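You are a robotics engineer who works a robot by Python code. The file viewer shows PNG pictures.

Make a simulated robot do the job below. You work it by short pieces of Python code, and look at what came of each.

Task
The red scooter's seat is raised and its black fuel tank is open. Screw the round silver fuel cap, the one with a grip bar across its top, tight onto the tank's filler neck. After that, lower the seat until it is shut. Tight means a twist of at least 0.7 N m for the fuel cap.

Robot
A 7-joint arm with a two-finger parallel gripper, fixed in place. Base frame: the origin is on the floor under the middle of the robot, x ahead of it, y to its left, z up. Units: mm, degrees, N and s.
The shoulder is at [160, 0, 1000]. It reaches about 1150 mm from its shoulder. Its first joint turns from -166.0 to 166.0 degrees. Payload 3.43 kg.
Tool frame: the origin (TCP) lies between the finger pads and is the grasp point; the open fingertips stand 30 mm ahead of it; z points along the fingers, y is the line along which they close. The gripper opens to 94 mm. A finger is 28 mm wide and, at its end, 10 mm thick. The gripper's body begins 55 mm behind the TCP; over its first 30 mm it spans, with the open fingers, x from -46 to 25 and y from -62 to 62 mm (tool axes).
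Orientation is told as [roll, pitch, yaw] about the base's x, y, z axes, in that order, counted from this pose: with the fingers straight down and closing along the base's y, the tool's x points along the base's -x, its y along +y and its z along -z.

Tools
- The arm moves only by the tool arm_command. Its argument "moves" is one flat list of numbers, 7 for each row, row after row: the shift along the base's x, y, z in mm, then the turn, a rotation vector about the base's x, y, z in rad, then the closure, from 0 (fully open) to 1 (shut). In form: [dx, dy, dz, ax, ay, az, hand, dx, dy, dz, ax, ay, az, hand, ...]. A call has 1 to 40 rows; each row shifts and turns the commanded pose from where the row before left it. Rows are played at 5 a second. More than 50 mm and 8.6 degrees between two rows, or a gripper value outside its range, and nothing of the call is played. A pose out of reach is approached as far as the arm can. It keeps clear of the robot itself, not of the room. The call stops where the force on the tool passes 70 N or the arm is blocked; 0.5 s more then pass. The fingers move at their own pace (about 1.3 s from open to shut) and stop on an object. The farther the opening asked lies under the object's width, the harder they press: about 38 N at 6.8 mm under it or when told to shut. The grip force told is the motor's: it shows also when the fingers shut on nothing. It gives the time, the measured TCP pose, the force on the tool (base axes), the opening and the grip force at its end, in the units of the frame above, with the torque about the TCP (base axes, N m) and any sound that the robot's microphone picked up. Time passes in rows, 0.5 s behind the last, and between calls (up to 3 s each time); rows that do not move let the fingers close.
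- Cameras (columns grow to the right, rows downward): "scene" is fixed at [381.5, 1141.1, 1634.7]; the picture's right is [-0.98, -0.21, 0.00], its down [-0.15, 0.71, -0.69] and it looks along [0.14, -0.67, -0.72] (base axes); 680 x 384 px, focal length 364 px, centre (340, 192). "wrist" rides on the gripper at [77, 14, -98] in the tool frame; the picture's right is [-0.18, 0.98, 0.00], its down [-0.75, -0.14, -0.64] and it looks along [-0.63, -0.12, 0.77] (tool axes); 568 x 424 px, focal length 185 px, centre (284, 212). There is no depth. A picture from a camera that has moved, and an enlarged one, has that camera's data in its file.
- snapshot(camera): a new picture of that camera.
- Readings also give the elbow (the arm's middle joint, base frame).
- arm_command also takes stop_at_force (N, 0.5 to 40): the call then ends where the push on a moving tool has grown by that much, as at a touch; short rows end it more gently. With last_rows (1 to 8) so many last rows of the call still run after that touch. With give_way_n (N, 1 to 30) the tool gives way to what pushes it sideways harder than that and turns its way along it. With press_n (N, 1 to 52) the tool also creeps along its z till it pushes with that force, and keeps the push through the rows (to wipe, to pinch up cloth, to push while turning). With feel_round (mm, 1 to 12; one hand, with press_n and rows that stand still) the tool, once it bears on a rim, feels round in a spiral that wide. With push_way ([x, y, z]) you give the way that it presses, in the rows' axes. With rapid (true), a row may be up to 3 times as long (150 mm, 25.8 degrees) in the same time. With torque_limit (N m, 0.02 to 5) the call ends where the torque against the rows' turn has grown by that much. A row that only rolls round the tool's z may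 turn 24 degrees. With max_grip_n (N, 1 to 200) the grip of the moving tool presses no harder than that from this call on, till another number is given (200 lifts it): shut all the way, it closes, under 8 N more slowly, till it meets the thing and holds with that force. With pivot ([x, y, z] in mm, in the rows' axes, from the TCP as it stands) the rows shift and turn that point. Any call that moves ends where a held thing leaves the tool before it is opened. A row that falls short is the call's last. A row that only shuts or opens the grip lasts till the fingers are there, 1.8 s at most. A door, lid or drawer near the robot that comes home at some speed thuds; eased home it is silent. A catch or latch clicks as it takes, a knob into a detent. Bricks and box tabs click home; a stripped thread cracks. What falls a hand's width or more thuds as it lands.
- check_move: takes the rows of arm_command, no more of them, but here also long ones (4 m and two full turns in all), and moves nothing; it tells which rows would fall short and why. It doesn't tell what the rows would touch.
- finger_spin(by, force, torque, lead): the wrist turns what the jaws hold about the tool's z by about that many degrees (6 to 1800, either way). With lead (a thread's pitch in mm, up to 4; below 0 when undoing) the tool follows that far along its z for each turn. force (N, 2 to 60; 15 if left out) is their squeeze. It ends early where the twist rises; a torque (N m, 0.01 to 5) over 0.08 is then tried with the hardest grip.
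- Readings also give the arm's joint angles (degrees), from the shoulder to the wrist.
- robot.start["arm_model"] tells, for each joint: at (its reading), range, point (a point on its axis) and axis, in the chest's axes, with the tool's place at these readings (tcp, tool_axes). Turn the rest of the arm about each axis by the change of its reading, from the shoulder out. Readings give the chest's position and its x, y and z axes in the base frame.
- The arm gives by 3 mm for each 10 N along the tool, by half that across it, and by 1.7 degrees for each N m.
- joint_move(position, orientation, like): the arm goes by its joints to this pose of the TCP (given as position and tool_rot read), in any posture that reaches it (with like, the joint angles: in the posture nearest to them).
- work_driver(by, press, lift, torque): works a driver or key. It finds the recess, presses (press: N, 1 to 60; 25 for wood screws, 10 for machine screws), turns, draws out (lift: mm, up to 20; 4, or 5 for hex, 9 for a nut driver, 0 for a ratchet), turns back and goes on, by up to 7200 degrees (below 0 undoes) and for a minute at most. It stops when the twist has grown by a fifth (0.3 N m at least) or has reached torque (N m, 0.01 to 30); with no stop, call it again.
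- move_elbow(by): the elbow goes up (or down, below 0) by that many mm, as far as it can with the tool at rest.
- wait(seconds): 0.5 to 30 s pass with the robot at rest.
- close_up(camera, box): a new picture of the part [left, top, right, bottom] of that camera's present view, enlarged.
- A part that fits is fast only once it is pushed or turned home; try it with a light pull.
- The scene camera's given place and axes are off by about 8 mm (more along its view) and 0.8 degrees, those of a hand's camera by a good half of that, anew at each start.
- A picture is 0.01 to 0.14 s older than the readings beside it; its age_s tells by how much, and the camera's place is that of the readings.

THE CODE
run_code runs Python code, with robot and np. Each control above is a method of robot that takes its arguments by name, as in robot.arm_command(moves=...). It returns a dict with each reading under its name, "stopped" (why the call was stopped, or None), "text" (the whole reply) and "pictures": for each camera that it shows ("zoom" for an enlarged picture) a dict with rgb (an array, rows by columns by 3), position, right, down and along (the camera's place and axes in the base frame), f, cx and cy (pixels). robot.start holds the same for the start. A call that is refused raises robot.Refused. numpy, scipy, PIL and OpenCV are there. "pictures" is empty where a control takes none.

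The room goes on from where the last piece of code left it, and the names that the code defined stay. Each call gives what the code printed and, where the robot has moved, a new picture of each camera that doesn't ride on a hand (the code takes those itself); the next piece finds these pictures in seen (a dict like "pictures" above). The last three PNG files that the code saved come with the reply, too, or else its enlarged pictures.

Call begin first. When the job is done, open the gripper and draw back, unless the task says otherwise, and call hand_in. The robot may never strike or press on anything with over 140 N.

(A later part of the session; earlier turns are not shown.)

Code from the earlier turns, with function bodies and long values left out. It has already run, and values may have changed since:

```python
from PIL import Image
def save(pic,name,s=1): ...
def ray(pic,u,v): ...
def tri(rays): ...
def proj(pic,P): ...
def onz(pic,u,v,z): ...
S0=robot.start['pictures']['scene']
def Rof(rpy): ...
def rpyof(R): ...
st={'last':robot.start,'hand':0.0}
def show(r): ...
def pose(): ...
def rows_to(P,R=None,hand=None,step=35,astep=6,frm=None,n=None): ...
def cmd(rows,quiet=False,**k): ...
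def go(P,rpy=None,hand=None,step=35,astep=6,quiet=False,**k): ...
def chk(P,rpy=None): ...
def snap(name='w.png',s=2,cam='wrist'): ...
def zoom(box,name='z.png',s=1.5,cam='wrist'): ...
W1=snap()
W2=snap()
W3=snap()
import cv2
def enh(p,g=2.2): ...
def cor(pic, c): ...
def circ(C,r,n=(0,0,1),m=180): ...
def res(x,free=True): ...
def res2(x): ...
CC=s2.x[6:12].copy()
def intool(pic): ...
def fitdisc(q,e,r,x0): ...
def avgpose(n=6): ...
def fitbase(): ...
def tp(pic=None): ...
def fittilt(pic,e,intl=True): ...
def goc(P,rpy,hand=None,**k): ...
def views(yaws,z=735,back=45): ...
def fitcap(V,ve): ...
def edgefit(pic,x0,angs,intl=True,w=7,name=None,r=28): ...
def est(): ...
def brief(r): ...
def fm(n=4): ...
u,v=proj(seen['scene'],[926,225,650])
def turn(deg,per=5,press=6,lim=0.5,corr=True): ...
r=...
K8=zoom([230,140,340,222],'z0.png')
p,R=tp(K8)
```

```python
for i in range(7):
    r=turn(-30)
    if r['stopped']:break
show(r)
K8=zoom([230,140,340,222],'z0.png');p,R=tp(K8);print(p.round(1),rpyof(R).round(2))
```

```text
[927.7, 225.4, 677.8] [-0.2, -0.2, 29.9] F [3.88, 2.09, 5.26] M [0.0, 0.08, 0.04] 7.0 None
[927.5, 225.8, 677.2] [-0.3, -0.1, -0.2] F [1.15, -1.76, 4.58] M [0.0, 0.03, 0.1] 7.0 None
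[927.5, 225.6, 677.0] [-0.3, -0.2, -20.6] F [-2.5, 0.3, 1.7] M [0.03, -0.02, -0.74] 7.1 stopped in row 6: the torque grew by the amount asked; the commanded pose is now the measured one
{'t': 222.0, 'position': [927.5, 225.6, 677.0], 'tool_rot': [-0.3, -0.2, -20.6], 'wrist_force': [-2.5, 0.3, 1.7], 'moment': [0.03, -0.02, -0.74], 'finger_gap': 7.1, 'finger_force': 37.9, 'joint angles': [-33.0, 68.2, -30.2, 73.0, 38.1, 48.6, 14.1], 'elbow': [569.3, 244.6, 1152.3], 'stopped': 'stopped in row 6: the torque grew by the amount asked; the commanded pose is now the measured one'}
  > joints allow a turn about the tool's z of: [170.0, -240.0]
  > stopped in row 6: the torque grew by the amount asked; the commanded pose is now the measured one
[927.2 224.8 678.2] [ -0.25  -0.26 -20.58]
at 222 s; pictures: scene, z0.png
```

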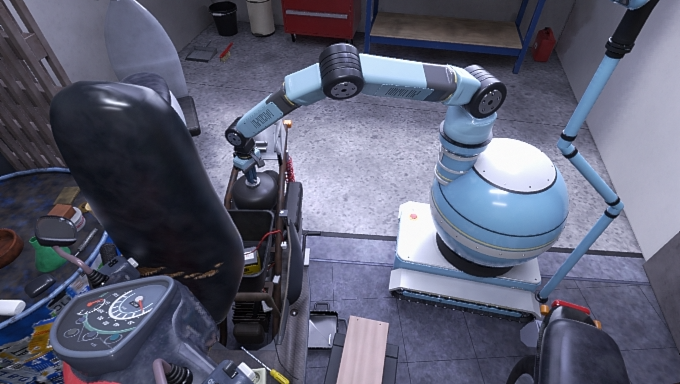

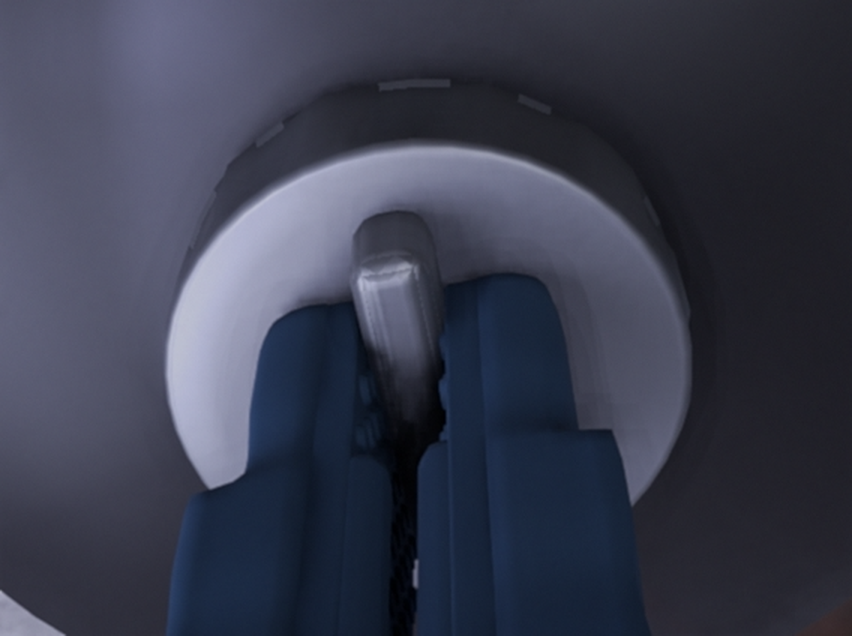

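```python
def mz(n=2):
    Ms=[]
    for i in range(n):
        r=robot.wait(seconds=0.5);Ms.append(r['moment'][2])
    st['last']=r;return np.mean(Ms),r
log=[]
for i in range(14):
    r=cmd([[0,0,0,0,0,np.radians(-0.4),1]]*2,quiet=True)
    m,r2=mz();print(i,r['moment'],round(m,2),r2['tool_rot'],r2['position'],r2['mean force'],r2['finger_gap'],r['stopped'],[l for l in r['text'].split('\n') if 'sound' in l])
    if m>0.85:break
K8=zoom([230,140,340,222],'z0.png')
```

```text
0 [0.03, -0.05, -0.45] -0.58 [-0.3, -0.2, -20.6] [927.5, 225.6, 677.0] [-2.53, 0.09, 0.78] 7.1 None []
1 [0.01, -0.03, -0.16] -0.18 [-0.1, -0.2, -20.9] [927.5, 225.5, 677.0] [1.11, 3.29, -1.53] 7.0 None []
2 [0.03, -0.05, 0.09] 0.12 [0.0, -0.2, -21.1] [927.4, 225.5, 677.0] [1.48, 0.38, 0.81] 7.0 None []
3 [0.01, -0.04, 0.47] 0.46 [0.0, -0.2, -21.5] [927.4, 225.5, 677.0] [2.38, 0.7, 0.83] 7.0 None []
4 [0.04, -0.05, 0.71] 0.71 [-0.1, -0.1, -21.8] [927.4, 225.5, 677.0] [2.04, 0.38, 0.63] 7.1 None []
5 [-0.01, -0.05, 0.81] 0.78 [0.0, -0.2, -22.5] [927.4, 225.5, 677.0] [-2.25, -0.44, 0.86] 7.1 None []
6 [0.01, -0.06, 0.86] 0.8 [0.0, -0.2, -23.2] [927.4, 225.6, 677.0] [-1.84, -3.02, 1.0] 7.1 None []
7 [-0.01, -0.03, 0.86] 0.84 [-0.1, -0.3, -23.8] [927.4, 225.6, 677.0] [-2.42, -2.96, 3.05] 7.1 None []
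8 [-0.02, -0.1, 0.91] 0.89 [-0.3, -0.3, -24.5] [927.4, 225.6, 677.0] [-5.72, -2.12, 1.62] 7.1 None []
at 236 s; pictures: scene, z0.png
```

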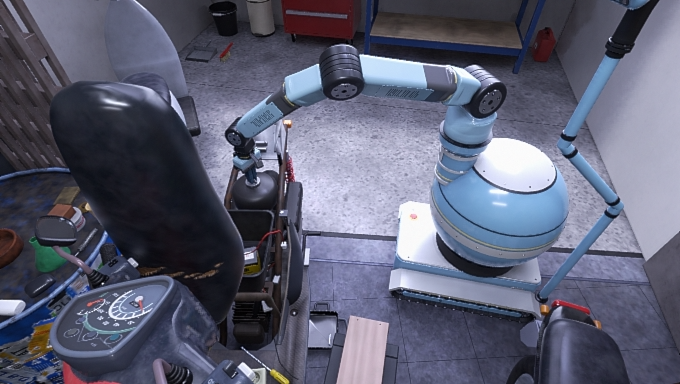

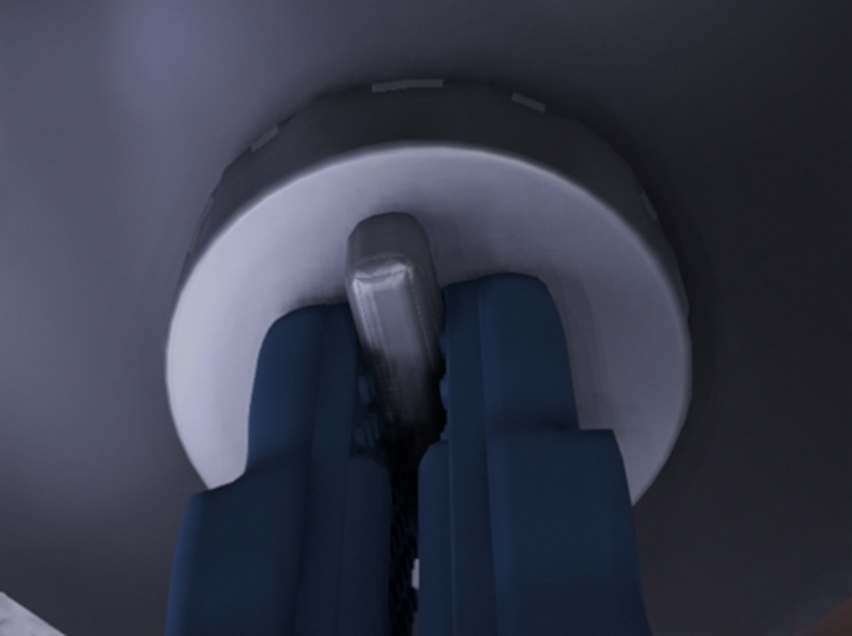

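```python
for i in range(4):
    F=np.array(st['last']['mean force']);d=np.clip(F[:2]*0.04,-.2,.2)
    r=cmd([[d[0],d[1],0,0,0,np.radians(-0.4),1]]*2,quiet=True)
    m,r2=mz(3);print(i,r['moment'],round(m,2),r2['tool_rot'],r2['position'],r2['mean force'],r2['finger_gap'],r['stopped'],[l for l in r['text'].split('\n') if 'sound' in l])
    if m>0.96:break
r=cmd([[0,0,0,0,0,np.radians(0.5),1]]*4,quiet=True);m,r2=mz();print('unloaded',m,r2['tool_rot'],r2['mean force'])
r=cmd([[0,0,0.6,0,0,0,1]]*4,quiet=True);m,r2=mz();print('pull',m,r2['position'],r2['mean force'])
r=cmd([[0,0,-0.6,0,0,0,1]]*4,quiet=True);m,r2=mz();print('back',m,r2['position'],r2['mean force'])
```

```text
0 [-0.02, -0.01, 0.98] 0.91 [-0.1, -0.2, -25.5] [927.4, 225.6, 676.9] [1.99, 0.33, 0.29] 7.1 None []
1 [0.02, -0.01, 0.97] 0.98 [-0.3, -0.2, -26.0] [927.4, 225.6, 676.9] [2.12, 0.28, 0.95] 7.1 None []
unloaded 0.42 [0.0, -0.2, -25.4] [1.92, -0.07, 2.78]
pull 0.39 [927.4, 225.6, 676.9] [-2.72, -0.87, -1.51]
back 0.355 [927.4, 225.5, 676.9] [1.73, 0.85, 0.29]
at 246 s; pictures: scene
```

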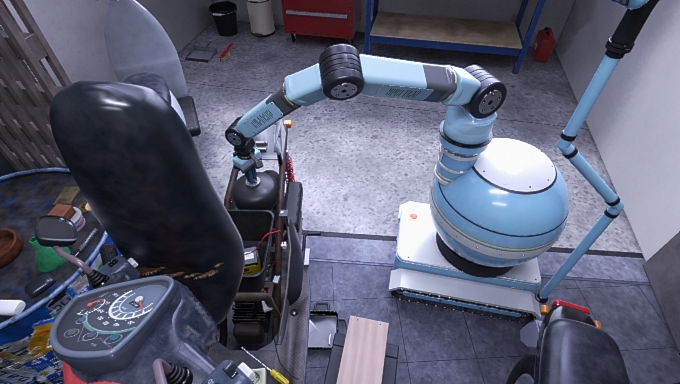

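```python
r=cmd([[0,0,0.8,0,0,np.radians(0.1),1]]*6,quiet=True);m,r2=mz();print('pull',m,r2['position'],r2['mean force'])
r=cmd([[0,0,-0.8,0,0,0,1]]*6,quiet=True);m,r2=mz();print('back',m,r2['position'],r2['mean force'])
r=cmd([[0,0,0,0,0,0,0.7]]*4+[[0,0,10,0,0,0,0.7],[0,0,25,0,0,0,0.5],[0,0,25,0,0,0,0]])
V=views([-25,65])
im=np.hstack([enh(p,1.2) for p in V[:2]])
Image.fromarray(im).save('m.png')
u,v=proj(seen['scene'],[926,225,650]);zoom([u-28,v-16,u+28,v+16],'z1.png',cam='scene')
```

```text
pull 0.3 [927.4, 225.5, 677.0] [3.16, 3.63, -10.37]
back 0.315 [927.4, 225.5, 676.9] [1.67, 0.43, 0.55]
{'t': 253.4, 'position': [927.0, 224.0, 736.9], 'tool_rot': [0.0, 0.0, -25.1], 'wrist_force': [0.1, 0.9, 0.2], 'moment': [-0.01, 0.01, -0.02], 'finger_gap': 83.0, 'finger_force': 1.6, 'joint angles': [-34.4, 63.7, -32.8, 74.7, 37.8, 52.2, 18.3], 'elbow': [553.9, 239.1, 1186.9], 'stopped': None}
  > joints allow a turn about the tool's z of: [170.0, -240.0]
at 259 s; pictures: scene, m.png, z1.png
```

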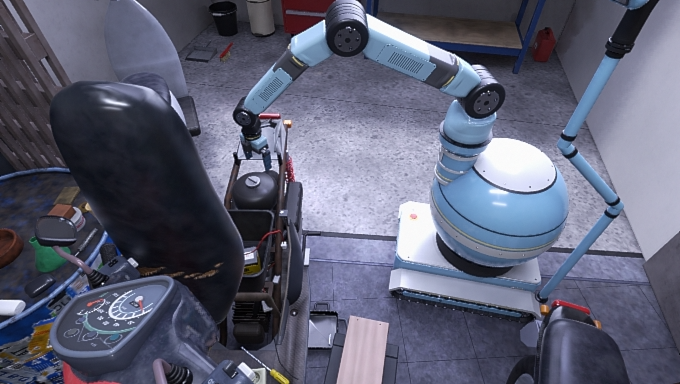

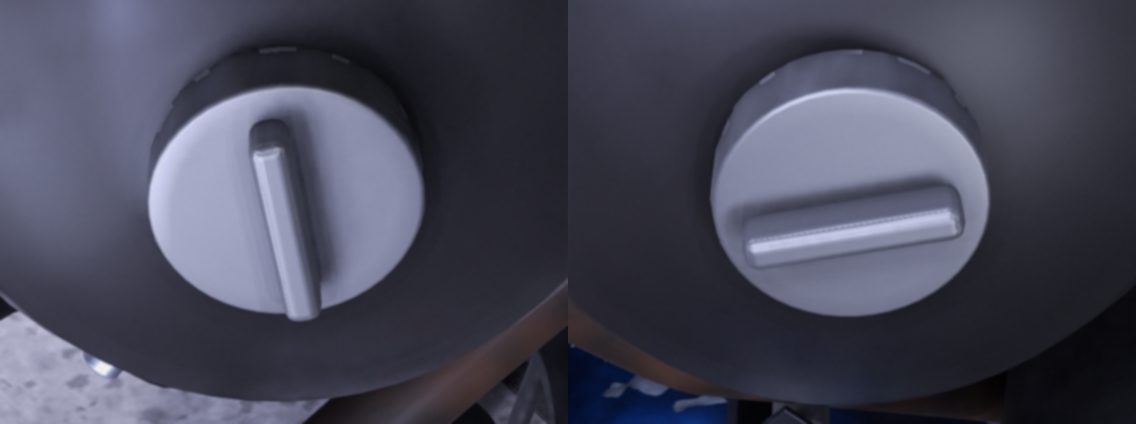

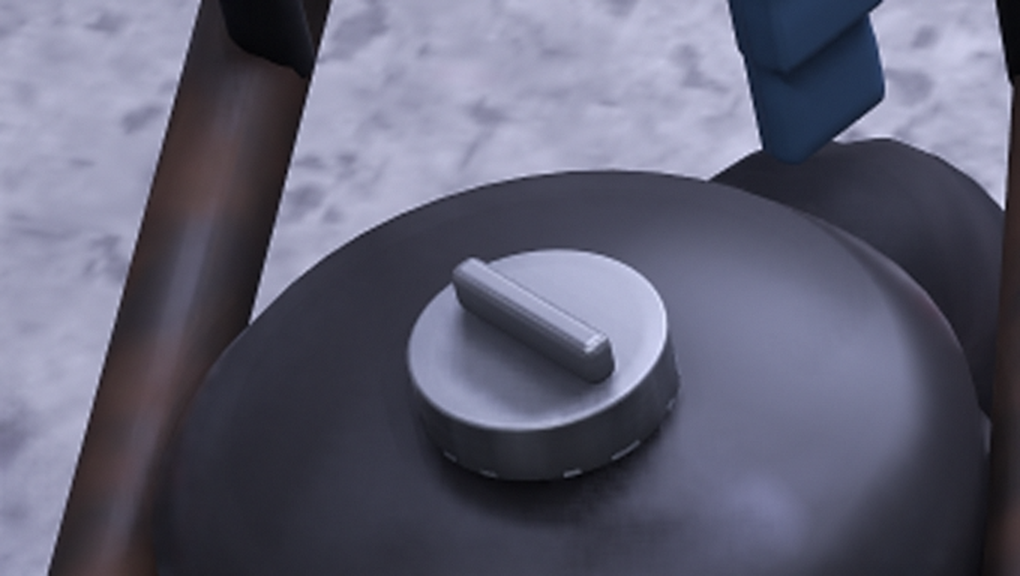

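```python
fitcap(V,[(148,426,84,316),(712-568,990-568,87,318)])
r=goc([860,200,900],[0,0,45],quiet=True)
r=goc([620,300,1100],[0,0,20],quiet=True)
for P,o in [([560,560,1250],[0,-70,20]),([560,600,1250],[0,-80,10]),([600,450,1300],[0,-80,45])]: chk(P,o)
```

```text
[ 9.26472e+02  2.25531e+02  6.43803e+02 -1.70000e-02  8.00000e-03
  2.80330e+01] [-1.   0.5] [ 0.2 -0.  -0.4  0.   0.1  0.   0.4  0. ]
every row is in reach
every row is in reach
every row is in reach
at 262 s; pictures: scene
```

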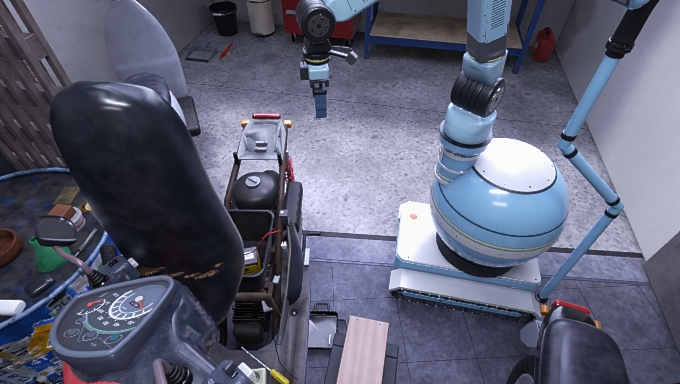

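```python
r=goc([540,620,1100],[0,-70,15])
A1=snap('w0.png')
r=goc([560,660,900],[0,-60,10])
A2=snap('w1.png')
```

```text
{'t': 266.5, 'position': [539.7, 618.2, 1097.7], 'tool_rot': [-0.7, -69.9, 15.8], 'wrist_force': [0.2, -0.2, 0.5], 'moment': [-0.01, 0.02, 0.01], 'finger_gap': 93.8, 'finger_force': 0.1, 'joint angles': [-102.8, 30.0, -41.3, 108.0, -87.5, 34.8, 129.5], 'elbow': [126.1, 274.4, 1417.5], 'stopped': None}
  > joints allow a turn about the tool's z of: [40.0, -300.0]
{'t': 268.8, 'position': [561.1, 660.9, 899.3], 'tool_rot': [-0.2, -59.8, 10.3], 'wrist_force': [-0.5, -0.1, 0.7], 'moment': [0.02, 0.01, -0.01], 'finger_gap': 93.8, 'finger_force': 0.0, 'joint angles': [-93.7, 48.3, -33.4, 100.4, -77.3, 29.1, 134.2], 'elbow': [160.0, 395.7, 1305.2], 'stopped': None}
  > joints allow a turn about the tool's z of: [160.0, -310.0]
at 269 s; pictures: scene, w0.png, w1.png
```

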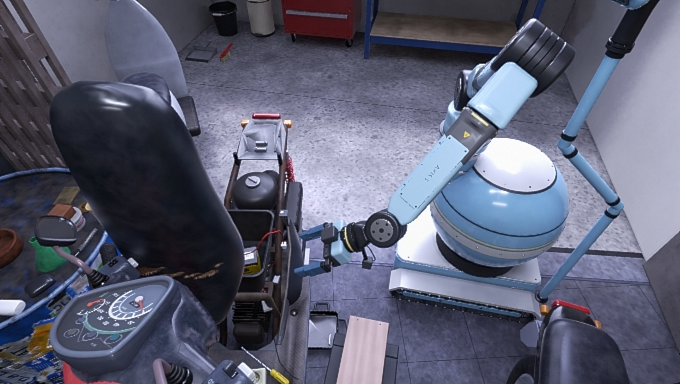

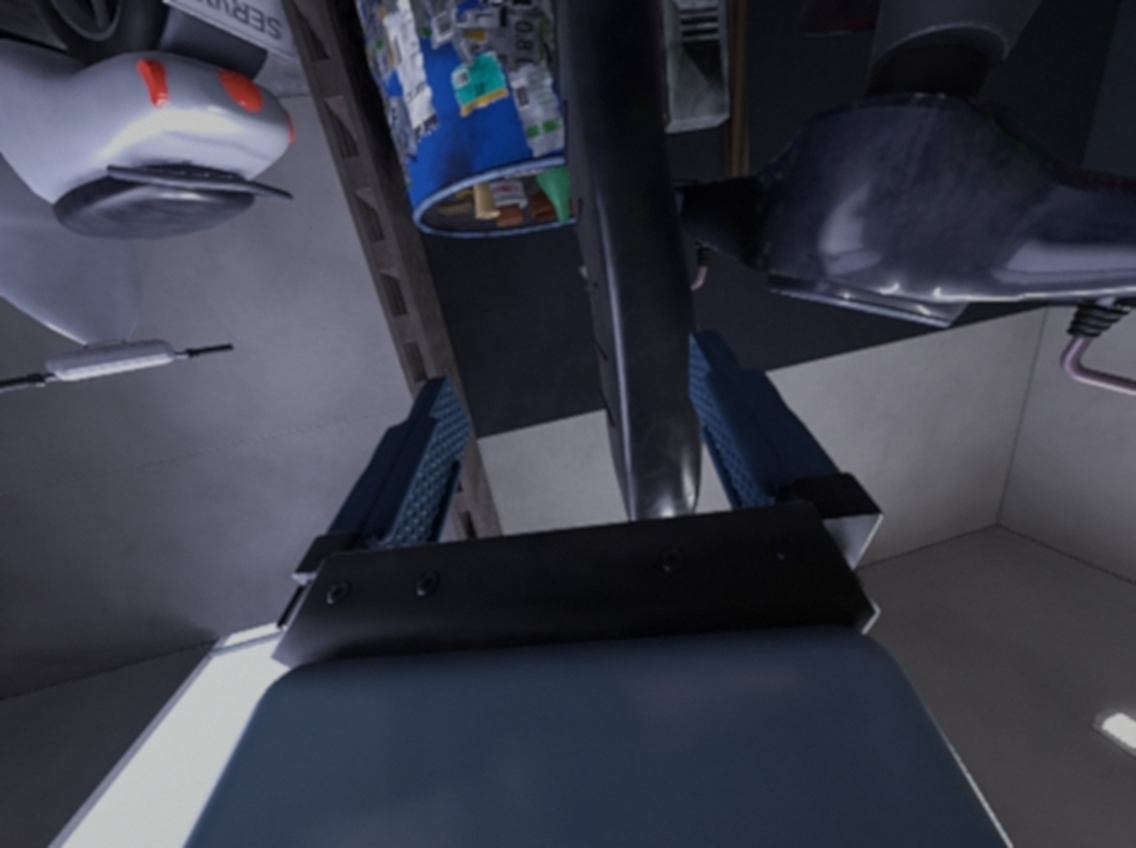

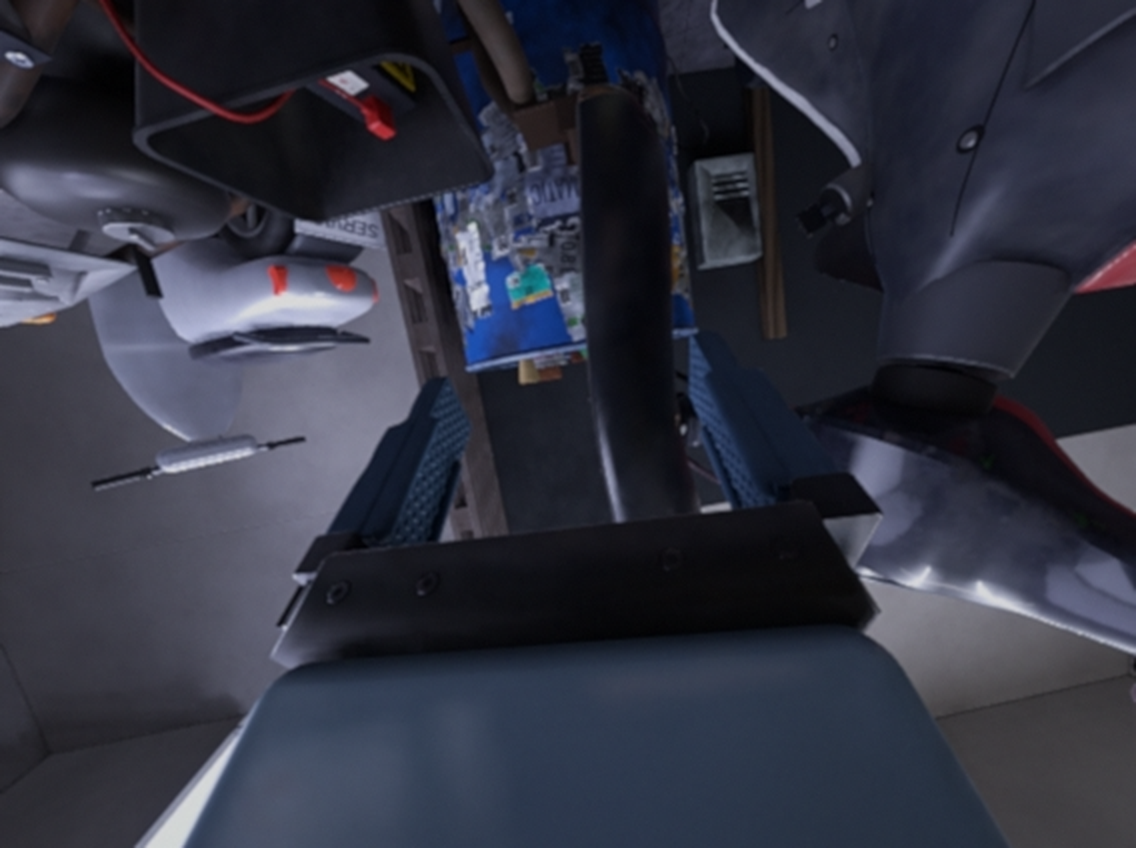

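```python
r=goc([540,640,1300],[0,-70,12],quiet=True);print(r['position'],r['joint angles'],r['stopped'])
A3=snap('w0.png')
for P,o in [([650,350,1250],[0,-65,55]),([850,300,1200],[0,-65,85])]: chk(P,o)
```

```text
[537.6, 639.2, 1302.2] [-96.4, 20.2, -31.8, 89.0, -66.2, 48.8, 94.3] None
every row is in reach
every row is in reach
at 272 s; pictures: scene, w0.png
```

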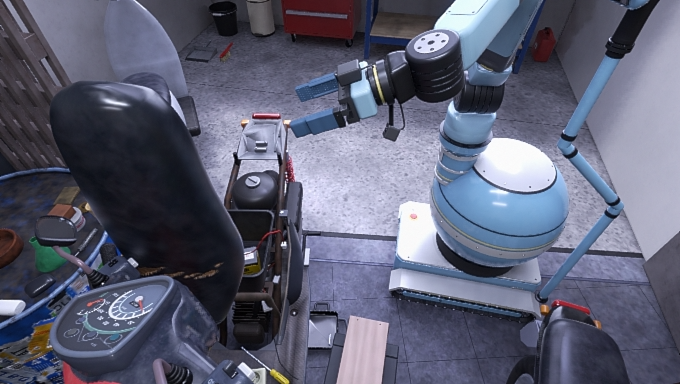

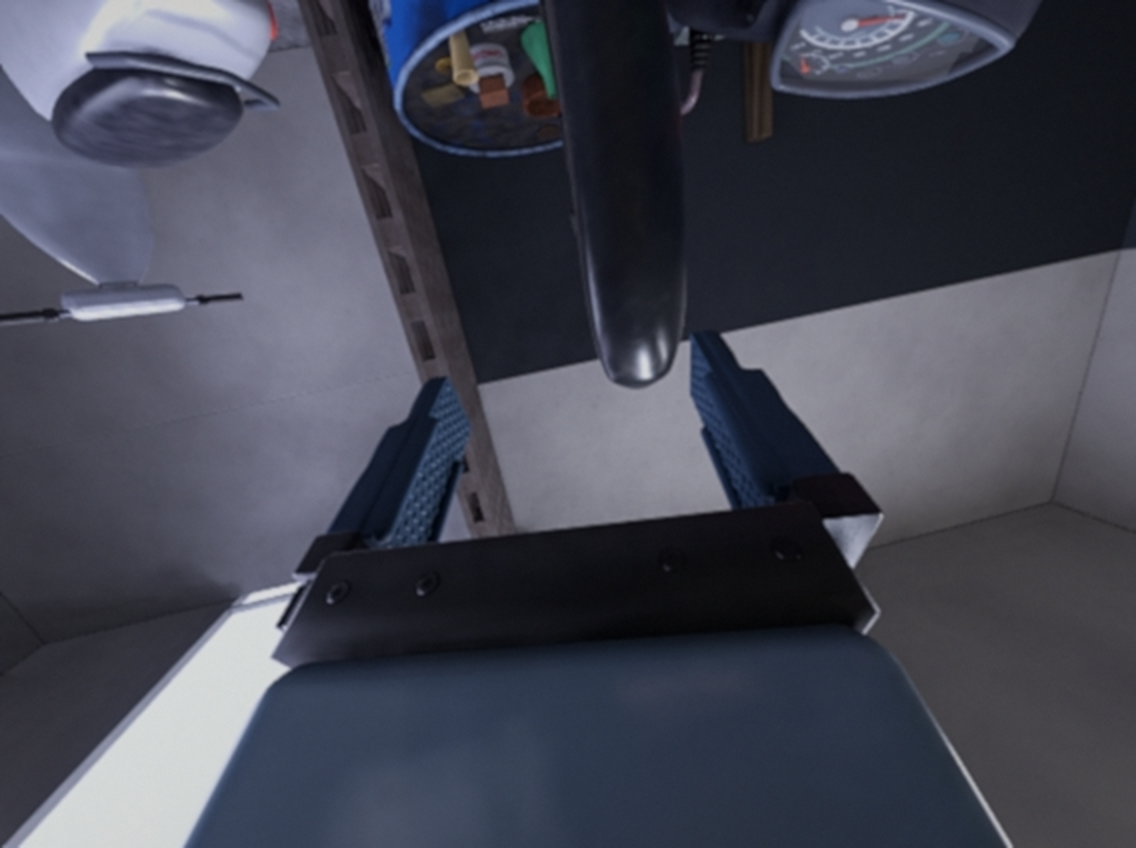

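```python
r=goc([650,350,1280],[0,-65,55],quiet=True);print(r['position'],r['joint angles'],r['stopped'])
r=goc([850,300,1250],[0,-62,90],quiet=True);print(r['position'],r['joint angles'],r['stopped'])
A4=snap('w0.png')
r=goc([850,300,1000],[0,-50,90],quiet=True);print(r['position'],r['joint angles'],r['stopped'])
A5=snap('w1.png')
```

```text
[652.3, 346.9, 1280.4] [-121.2, -29.6, -70.5, 116.9, -55.2, 11.8, 28.8] None
[850.5, 299.7, 1246.9] [-150.2, -70.1, -72.5, 79.0, -36.6, 58.7, -39.0] None
[847.9, 301.8, 1000.3] [-148.1, -72.6, -92.7, 92.3, -40.2, 46.0, -44.4] None
at 279 s; pictures: scene, w0.png, w1.png
```

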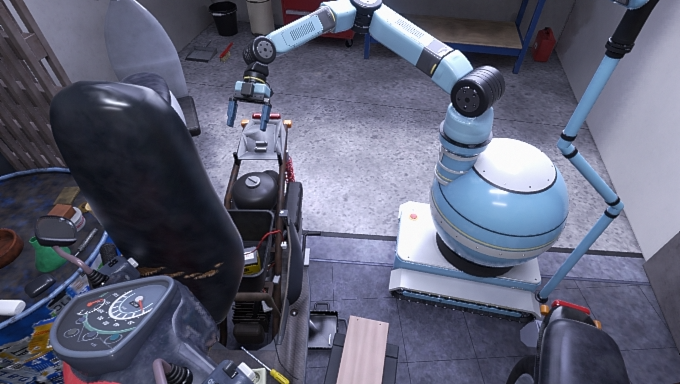

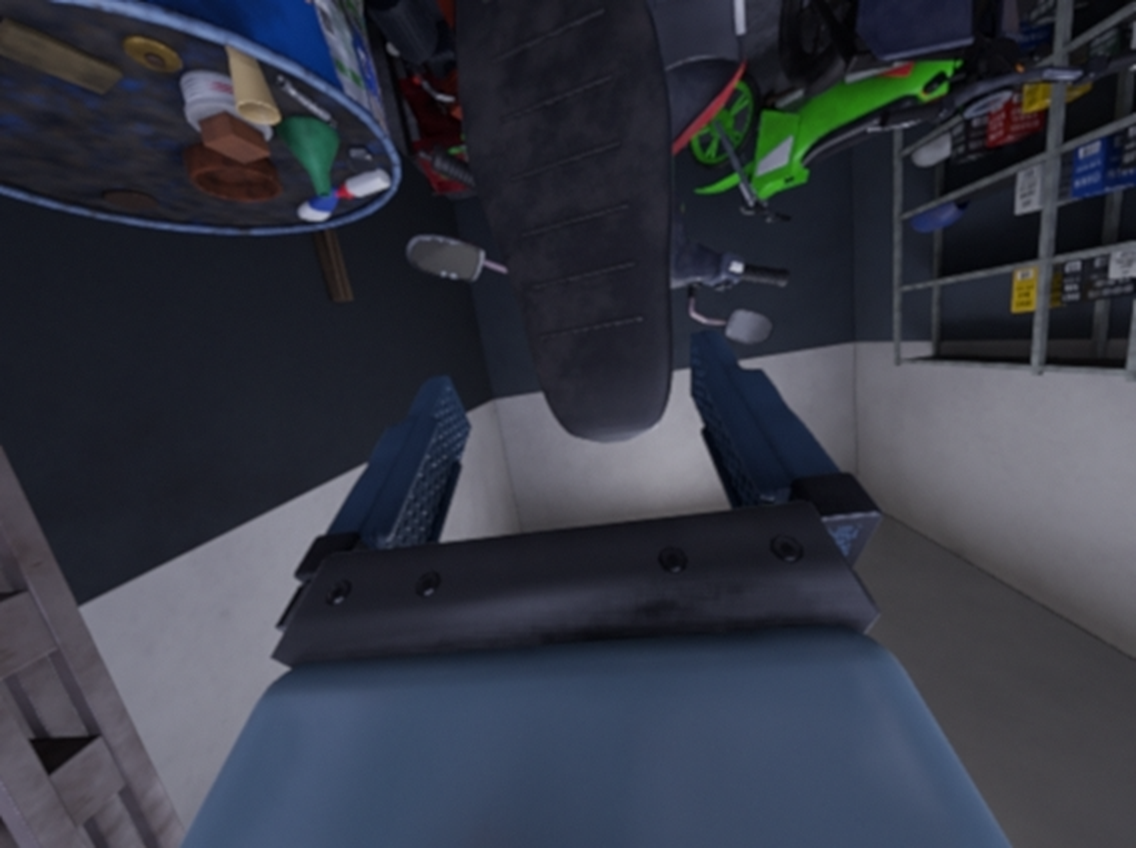

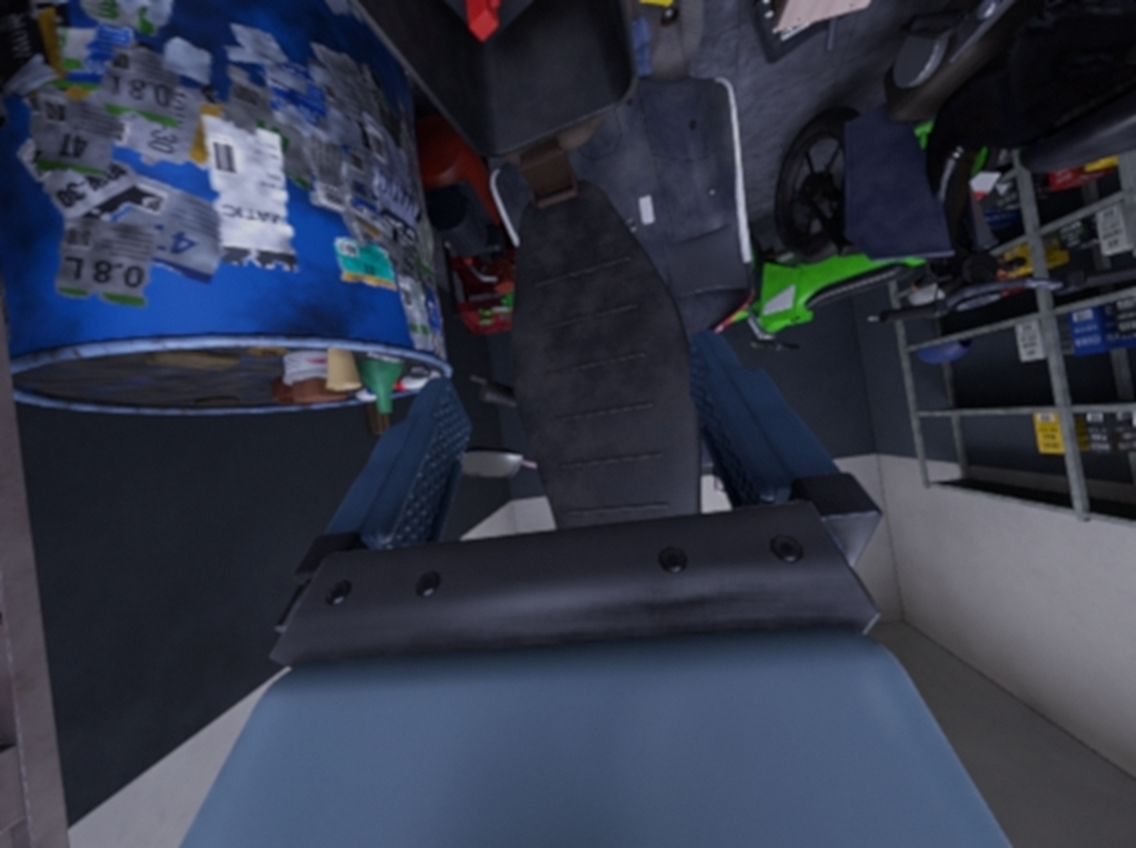

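```python
HZ=zoom([230,55,324,125],'z0.png')
c_=lambda p:cor(p,CC)
print('tip',tri([ray(c_(A3),637/2,387/2),ray(c_(A4),610/2,442/2)]))
for nm,a,b in [('rib1R',(641,319),(667,503)),('rib1L',(541,334),(566,512)),('rib2R',(634,265),(661,454)),('rib2L',(530,286),(560,466)),('rib3R',(627,207),(654,403)),('rib3L',(521,234),(555,416))]:
    print(nm,tri([ray(c_(A4),a[0]/2,a[1]/2),ray(c_(A5),b[0]/2,b[1]/2)]))
Image.fromarray(np.hstack([cv2.resize(enh(A2,2.0)[0:270,220:380],None,fx=3,fy=3),cv2.resize(enh(A1,2.0)[0:270,240:400],None,fx=3,fy=3),cv2.resize(enh(A3,2.0)[0:270,240:400],None,fx=3,fy=3)])).save('m.png')
```

```text
tip (array([ 844.40465156,  752.1351487 , 1370.36955646]), [np.float64(3.2477464788244212), np.float64(3.247746478823953)])
rib1R (array([ 750.47450344,  960.50517282, 1176.12708432]), [np.float64(0.2289889489991458), np.float64(0.2289889489990675)])
rib1L (array([ 960.55309232,  965.07737039, 1170.59383194]), [np.float64(3.300629383658629), np.float64(3.3006293836589964)])
rib2R (array([ 749.99271911,  953.65533689, 1073.39247575]), [np.float64(1.6089378037328923), np.float64(1.6089378037327062)])
rib2L (array([ 963.77589516,  973.68684277, 1071.45862678]), [np.float64(0.1928543934342307), np.float64(0.19285439343453425)])
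rib3R (array([748.55514347, 957.63646064, 967.27648445]), [np.float64(2.2653115251161275), np.float64(2.265311525115966)])
rib3L (array([ 966.33518765, 1007.08133931,  960.14657401]), [np.float64(2.667697835771449), np.float64(2.6676978357714023)])
at 279 s; pictures: z0.png, m.png
```

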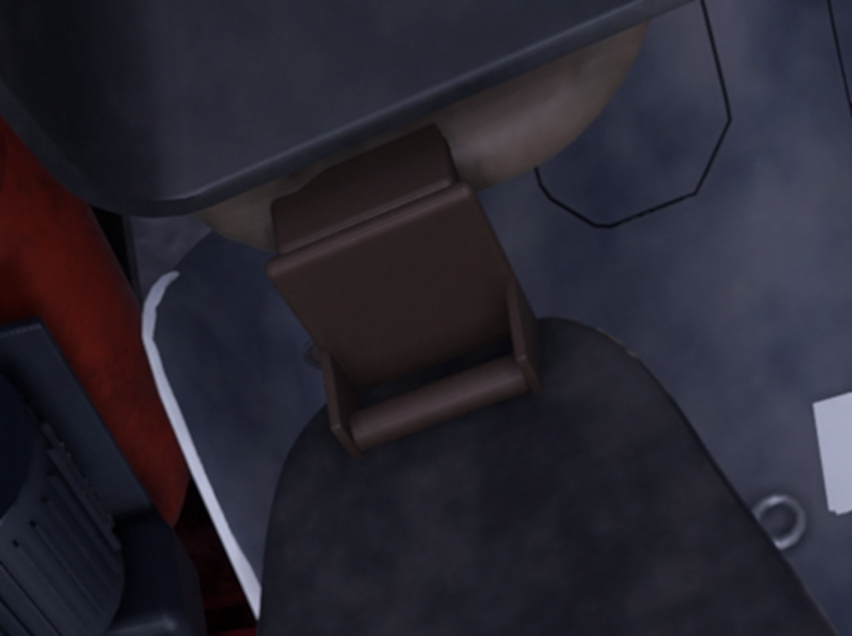

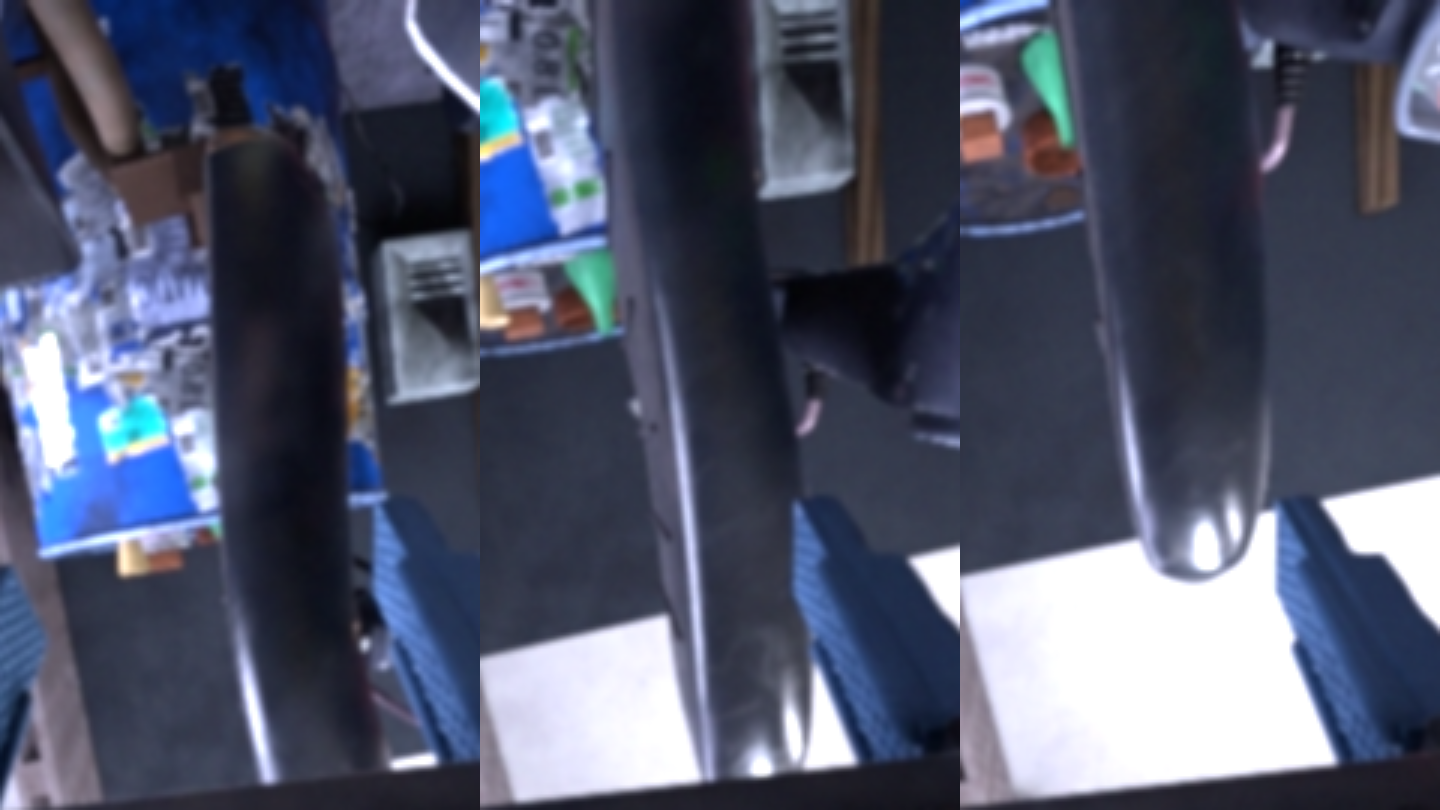

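```python
for nm,a,b in [('rib2R',(634,265),(667,503)),('rib2L',(530,286),(566,512)),('rib3R',(627,207),(661,454)),('rib3L',(521,234),(560,466)),('rib4R',(618,143),(654,403)),('rib4L',(512,178),(555,416)),('rib5R',(611,80),(646,354)),('rib5L',(502,117),(549,370)),('rib6R',(603,12),(638,305))]:
    x,e=tri([ray(c_(A4),a[0]/2,a[1]/2),ray(c_(A5),b[0]/2,b[1]/2)]);print(nm,x.round(0),np.round(e,1))
def crop(p,u,v,h=30,s=9,g=2.2):
    a=np.clip(np.array(p['rgb']).astype(float)*g,0,255).astype(np.uint8)
    return cv2.resize(a[v-h:v+h,u-h:u+h],None,fx=s,fy=s,interpolation=cv2.INTER_CUBIC)
Image.fromarray(np.hstack([crop(W1,440,165),crop(W2,310,97),crop(A2,280,66)])).save('m.png')
```

```text
rib2R [ 778.  708. 1119.] [1. 1.]
rib2L [ 924.  722. 1118.] [0.4 0.4]
rib3R [ 777.  703. 1050.] [1.9 1.9]
rib3L [ 923.  723. 1049.] [0.9 0.9]
rib4R [778. 696. 978.] [3.1 3.1]
rib4L [922. 735. 973.] [2.1 2.1]
rib5R [777. 699. 909.] [2.3 2.3]
rib5L [920. 727. 903.] [2.3 2.3]
rib6R [777. 699. 839.] [1.8 1.8]
at 279 s; pictures: m.png
```

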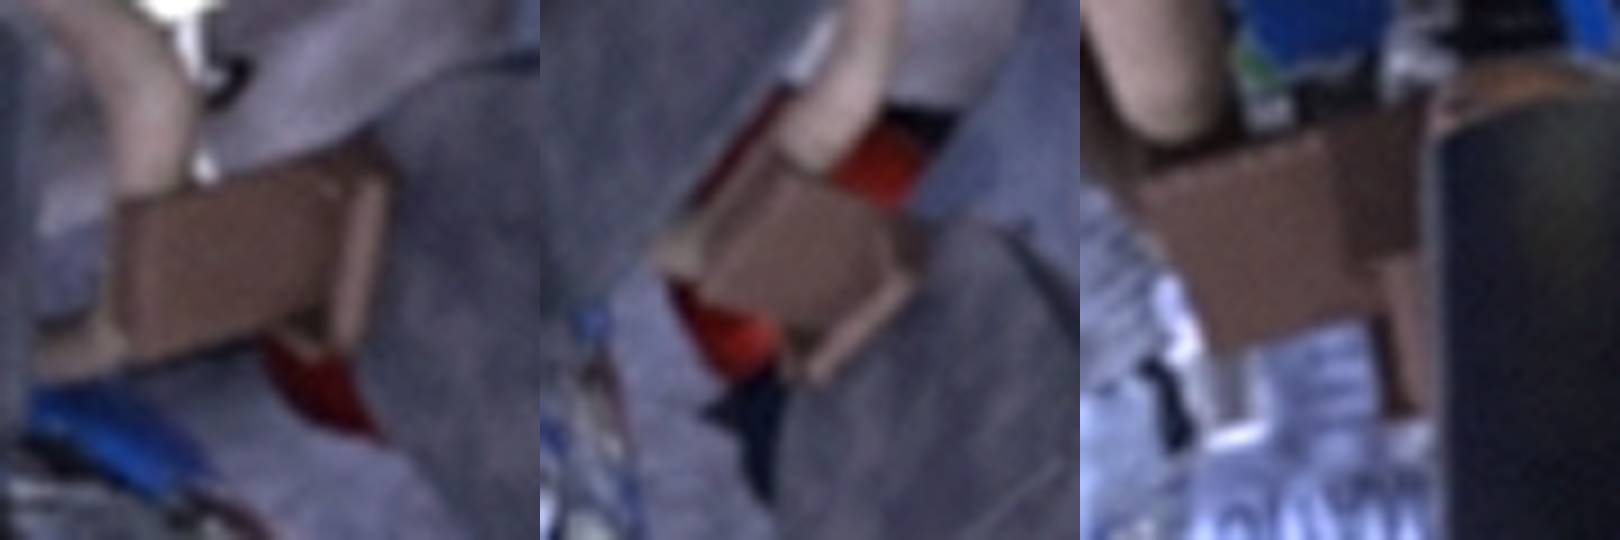

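```python
pn,e1=tri([ray(c_(HZ),525/1.5,372/1.5),ray(c_(W1),410+372/9,135+180/9),ray(c_(W2),280+(908-540)/9,67+280/9)])
pf,e2=tri([ray(c_(HZ),354/1.5,432/1.5),ray(c_(W1),410+342/9,135+350/9),ray(c_(W2),280+(812-540)/9,67+378/9)])
print(pn.round(1),np.round(e1,1),pf.round(1),np.round(e2,1))
H=(pn+pf)/2
ey=np.array([926.4,225.5,0])-H*[1,1,0];ey/=np.linalg.norm(ey);ex=np.array([-ey[1],ey[0],0]);print(H,ex,ey,np.degrees(np.arctan2(ex[1],ex[0])))
ez=np.array([0,0,1.])
def sc(P): d=np.array(P)-H;return np.array([d@ex,d@ey,d@ez])
for P in [(778,708,1119),(924,722,1118),(777,703,1050),(923,723,1049),(777,699,909),(777,699,839),(844,752,1370),(862.6,84.3,677),(952.6,0.6,658),(990.5,391.5,632)]: print(P,sc(P).round(0))
def onplane(pic,u,v,P0,n):
    o,d=ray(pic,u,v);return o+d*((P0-o)@n)/(d@n)
print('underside outline')
for pic,pts in [(A4,[(660,20),(670,100),(672,200),(671,300),(671,380),(660,420),(610,442),(560,425),(540,385),(520,290),(480,200),(458,80)]),(A5,[(600,190),(640,240),(680,320),(700,450),(520,220),(512,330)])]:
    for u,v in pts: print((u,v),sc(onplane(c_(pic),u/2,v/2,H-5*ey,ey)).round(0))
```

```text
[837.5 728.6 643.5] [0.6 1.9 1.5] [899.1 737.6 646.3] [1.2 1.9 0.9]
[868.29318529 733.10383537 644.91108218] [0.99351169 0.11373003 0.        ] [ 0.11373003 -0.99351169  0.        ] 6.5303805865764675
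(778, 708, 1119) [-93.  15. 474.]
(924, 722, 1118) [ 54.  17. 473.]
(777, 703, 1050) [-94.  20. 405.]
(923, 723, 1049) [ 53.  16. 404.]
(777, 699, 909) [-95.  23. 264.]
(777, 699, 839) [-95.  23. 194.]
(844, 752, 1370) [-22. -22. 725.]
(862.6, 84.3, 677) [-79. 644.  32.]
(952.6, 0.6, 658) [  0. 737.  13.]
(990.5, 391.5, 632) [ 83. 353. -13.]
underside outline
(660, 20) [-158.   -5.  203.]
(670, 100) [-160.   -5.  289.]
(672, 200) [-150.   -5.  402.]
(671, 300) [-136.   -5.  526.]
(671, 380) [-124.   -5.  636.]
(660, 420) [-102.   -5.  693.]
(610, 442) [-23.  -5. 718.]
(560, 425) [ 51.  -5. 682.]
(540, 385) [ 72.  -5. 615.]
(520, 290) [ 76.  -5. 471.]
(480, 200) [112.  -5. 339.]
(458, 80) [110.  -5. 188.]
(600, 190) [-66.  -5.   3.]
(640, 240) [-113.   -5.   93.]
(680, 320) [-150.   -5.  220.]
(700, 450) [-150.   -5.  408.]
(520, 220) [64. -5. 12.]
(512, 330) [104.  -5. 181.]
at 279 s; pictures: none, as the robot has not moved
```

```python
def ortho(pic,z,x0=700,x1=1150,y0=-150,y1=850,s=1.0,g=1.8):
    xs=np.arange(x1,x0,-1/s);ys=np.arange(y0,y1,1/s)
    X,Y=np.meshgrid(xs,ys);P=np.c_[X.ravel(),Y.ravel(),np.full(X.size,z)]
    u,v=proj(pic,P);im=cv2.remap(np.clip(np.array(pic['rgb']).astype(float)*g,0,255).astype(np.uint8),(u.reshape(X.shape)-.5).astype(np.float32),(v.reshape(X.shape)-.5).astype(np.float32),cv2.INTER_CUBIC)
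    for x in range(x0,x1,100):cv2.line(im,(int((x1-x)*s),0),(int((x1-x)*s),im.shape[0]),(0,120,0),1);cv2.putText(im,str(x),(int((x1-x)*s)-35,12),0,0.45,(255,255,0))
    for y in range(-100,y1,100):cv2.line(im,(0,int((y-y0)*s)),(im.shape[1],int((y-y0)*s)),(0,120,0),1);cv2.putText(im,str(y),(2,int((y-y0)*s)),0,0.45,(255,255,0))
    return im
Image.fromarray(np.hstack([ortho(c_(W1),635),ortho(c_(W2),635),ortho(c_(W3),650)])).save('m.png')
```

```text
at 279 s; pictures: m.png
```

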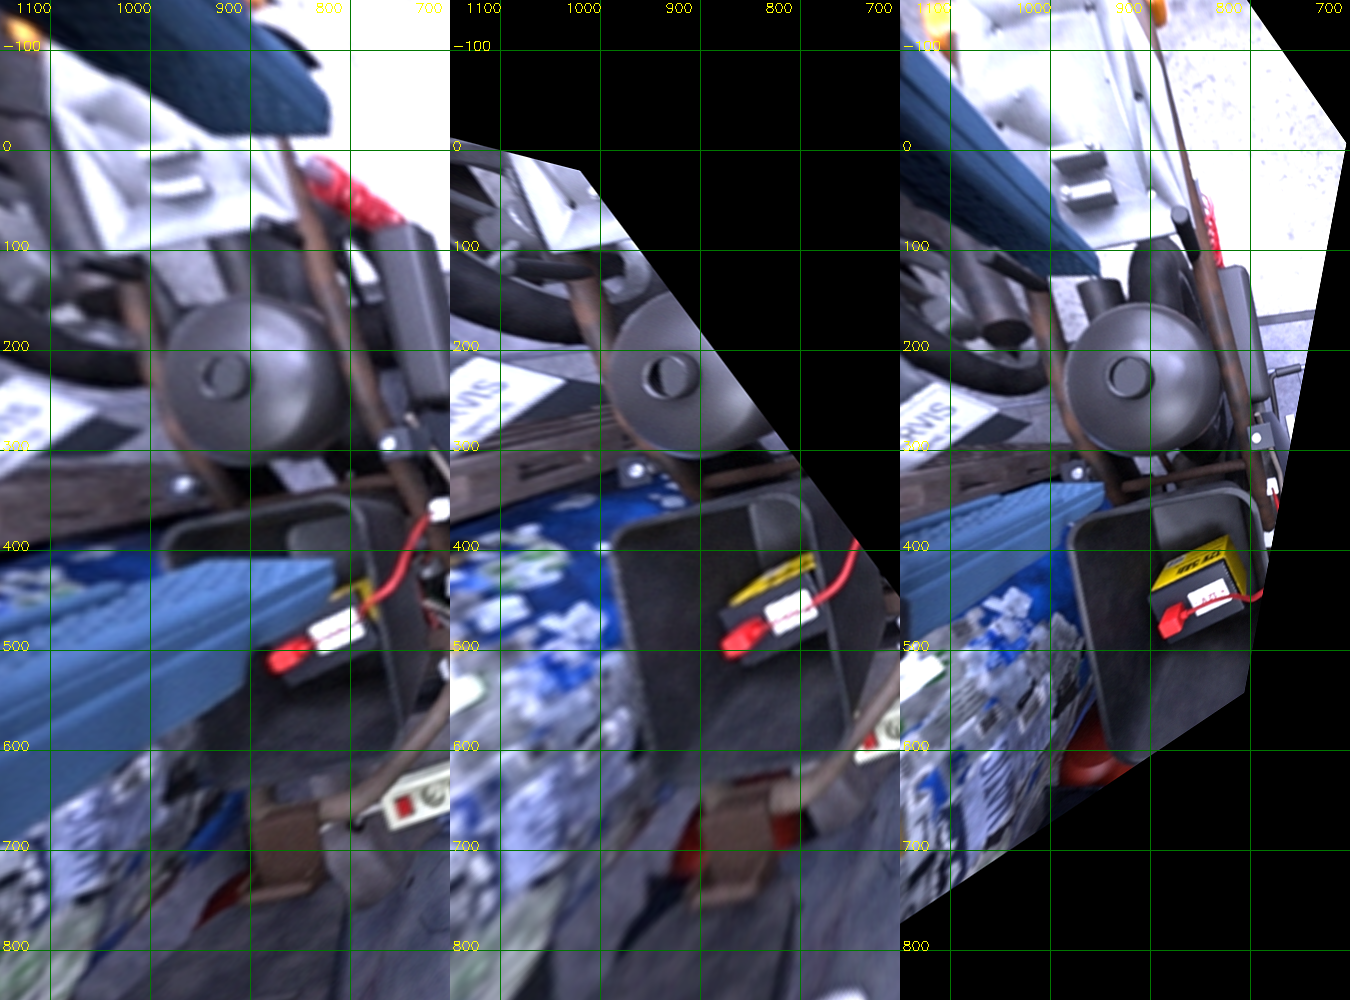

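```python
a=np.radians(9.5);ex=np.array([np.cos(a),np.sin(a),0]);ey=np.array([np.sin(a),-np.cos(a),0])
for nm,p in [('A1',A1),('A2',A2),('A3',A3),('S',S0)]:print(nm,sc(p['position']).round(0))
def side(pic,pts,x,off):
    for u,v in pts:
        uu=off[0]+(u-off[1])/3;vv=v/3
        print('   ',(u,v),[sc(onplane(c_(pic),uu,vv,H+xx*ex,ex)).round(0)[1:] for xx in x])
print('A2 under');side(A2,[(208,150),(212,350),(218,550),(240,700),(260,785)],[-150,-100],(220,0))
print('A2 top');side(A2,[(310,170),(340,300),(350,500),(365,680),(390,760)],[-100,-50,-20],(220,0))
print('A1 under near edge');side(A1,[(625,100),(650,300),(675,500),(700,700)],[-150,-130],(240,480))
print('A1 under far edge');side(A1,[(598,50),(625,300),(655,520),(680,700)],[110,80],(240,480))
print('A1 top');side(A1,[(750,50),(770,300),(800,500),(810,650),(805,760)],[-100,-50,-20],(240,480))
print('A3 under');side(A3,[(1055,20),(1085,200),(1105,380),(1130,510)],[-140,80],(240,960))
print('A3 top');side(A3,[(1240,20),(1265,200),(1270,400),(1255,530),(1200,583)],[-100,-50,-20],(240,960))
for P in [(778,708,1119),(924,722,1118),(777,703,1050),(923,723,1049),(777,699,909),(777,699,839),(844,752,1370),(862.6,84.3,677),(952.6,0.6,658),(990.5,391.5,632),(926.4,225.5,654)]: print(P,sc(P).round(0))
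```

```text
A1 [-463.   57.  415.]
A2 [-439.    7.  237.]
A3 [-459.   28.  619.]
S [-413. -483.  990.]
A2 under
    (208, 150) [array([-5., 52.]), array([-7., 21.])]
    (212, 350) [array([  6., 138.]), array([  6., 121.])]
    (218, 550) [array([ 19., 233.]), array([ 21., 234.])]
    (240, 700) [array([ 19., 314.]), array([ 21., 328.])]
    (260, 785) [array([ 16., 363.]), array([ 17., 386.])]
A2 top
    (310, 170) [array([-60.,  42.]), array([-69.,  14.]), array([-75.,  -2.])]
    (340, 300) [array([-67., 109.]), array([-78.,  91.]), array([-85.,  81.])]
    (350, 500) [array([-60., 218.]), array([-70., 216.]), array([-76., 214.])]
    (365, 680) [array([-56., 326.]), array([-66., 340.]), array([-71., 349.])]
    (390, 760) [array([-66., 380.]), array([-76., 402.]), array([-83., 415.])]
A1 under near edge
    (625, 100) [array([ 17., 267.]), array([ 14., 258.])]
    (650, 300) [array([ 17., 347.]), array([ 15., 343.])]
    (675, 500) [array([ 18., 445.]), array([ 16., 447.])]
    (700, 700) [array([ 20., 568.]), array([ 17., 578.])]
A1 under far edge
    (598, 50) [array([ -1., 114.]), array([  2., 130.])]
    (625, 300) [array([  7., 291.]), array([  9., 297.])]
    (655, 520) [array([  9., 490.]), array([ 12., 486.])]
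    (680, 700) [array([ 11., 695.]), array([ 13., 680.])]
A1 top
    (750, 50) [array([-56., 235.]), array([-72., 211.]), array([-81., 196.])]
    (770, 300) [array([-57., 348.]), array([-73., 340.]), array([-83., 335.])]
    (800, 500) [array([-67., 465.]), array([-85., 472.]), array([-95., 477.])]
    (810, 650) [array([-68., 569.]), array([-85., 591.]), array([-95., 605.])]
    (805, 760) [array([-59., 658.]), array([-75., 692.]), array([-84., 713.])]
A3 under
    (1055, 20) [array([ 22., 435.]), array([ 17., 313.])]
    (1085, 200) [array([ 21., 503.]), array([ 16., 427.])]
    (1105, 380) [array([ 25., 582.]), array([ 23., 560.])]
    (1130, 510) [array([ 23., 650.]), array([ 19., 676.])]
A3 top
    (1240, 20) [array([-68., 431.]), array([-82., 406.]), array([-90., 391.])]
    (1265, 200) [array([-75., 507.]), array([-89., 492.]), array([-97., 484.])]
    (1270, 400) [array([-69., 607.]), array([-83., 606.]), array([-91., 605.])]
    (1255, 530) [array([-54., 682.]), array([-66., 691.]), array([-73., 697.])]
    (1200, 583) [array([-16., 710.]), array([-22., 723.]), array([-25., 732.])]
(778, 708, 1119) [-93.  10. 474.]
(924, 722, 1118) [ 53.  20. 473.]
(777, 703, 1050) [-95.  15. 405.]
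(923, 723, 1049) [ 52.  19. 404.]
(777, 699, 909) [-96.  19. 264.]
(777, 699, 839) [-96.  19. 194.]
(844, 752, 1370) [-21. -23. 725.]
(862.6, 84.3, 677) [-113.  639.   32.]
(952.6, 0.6, 658) [-38. 736.  13.]
(990.5, 391.5, 632) [ 64. 357. -13.]
(926.4, 225.5, 654) [-26. 510.   9.]
at 279 s; pictures: none, as the robot has not moved
```

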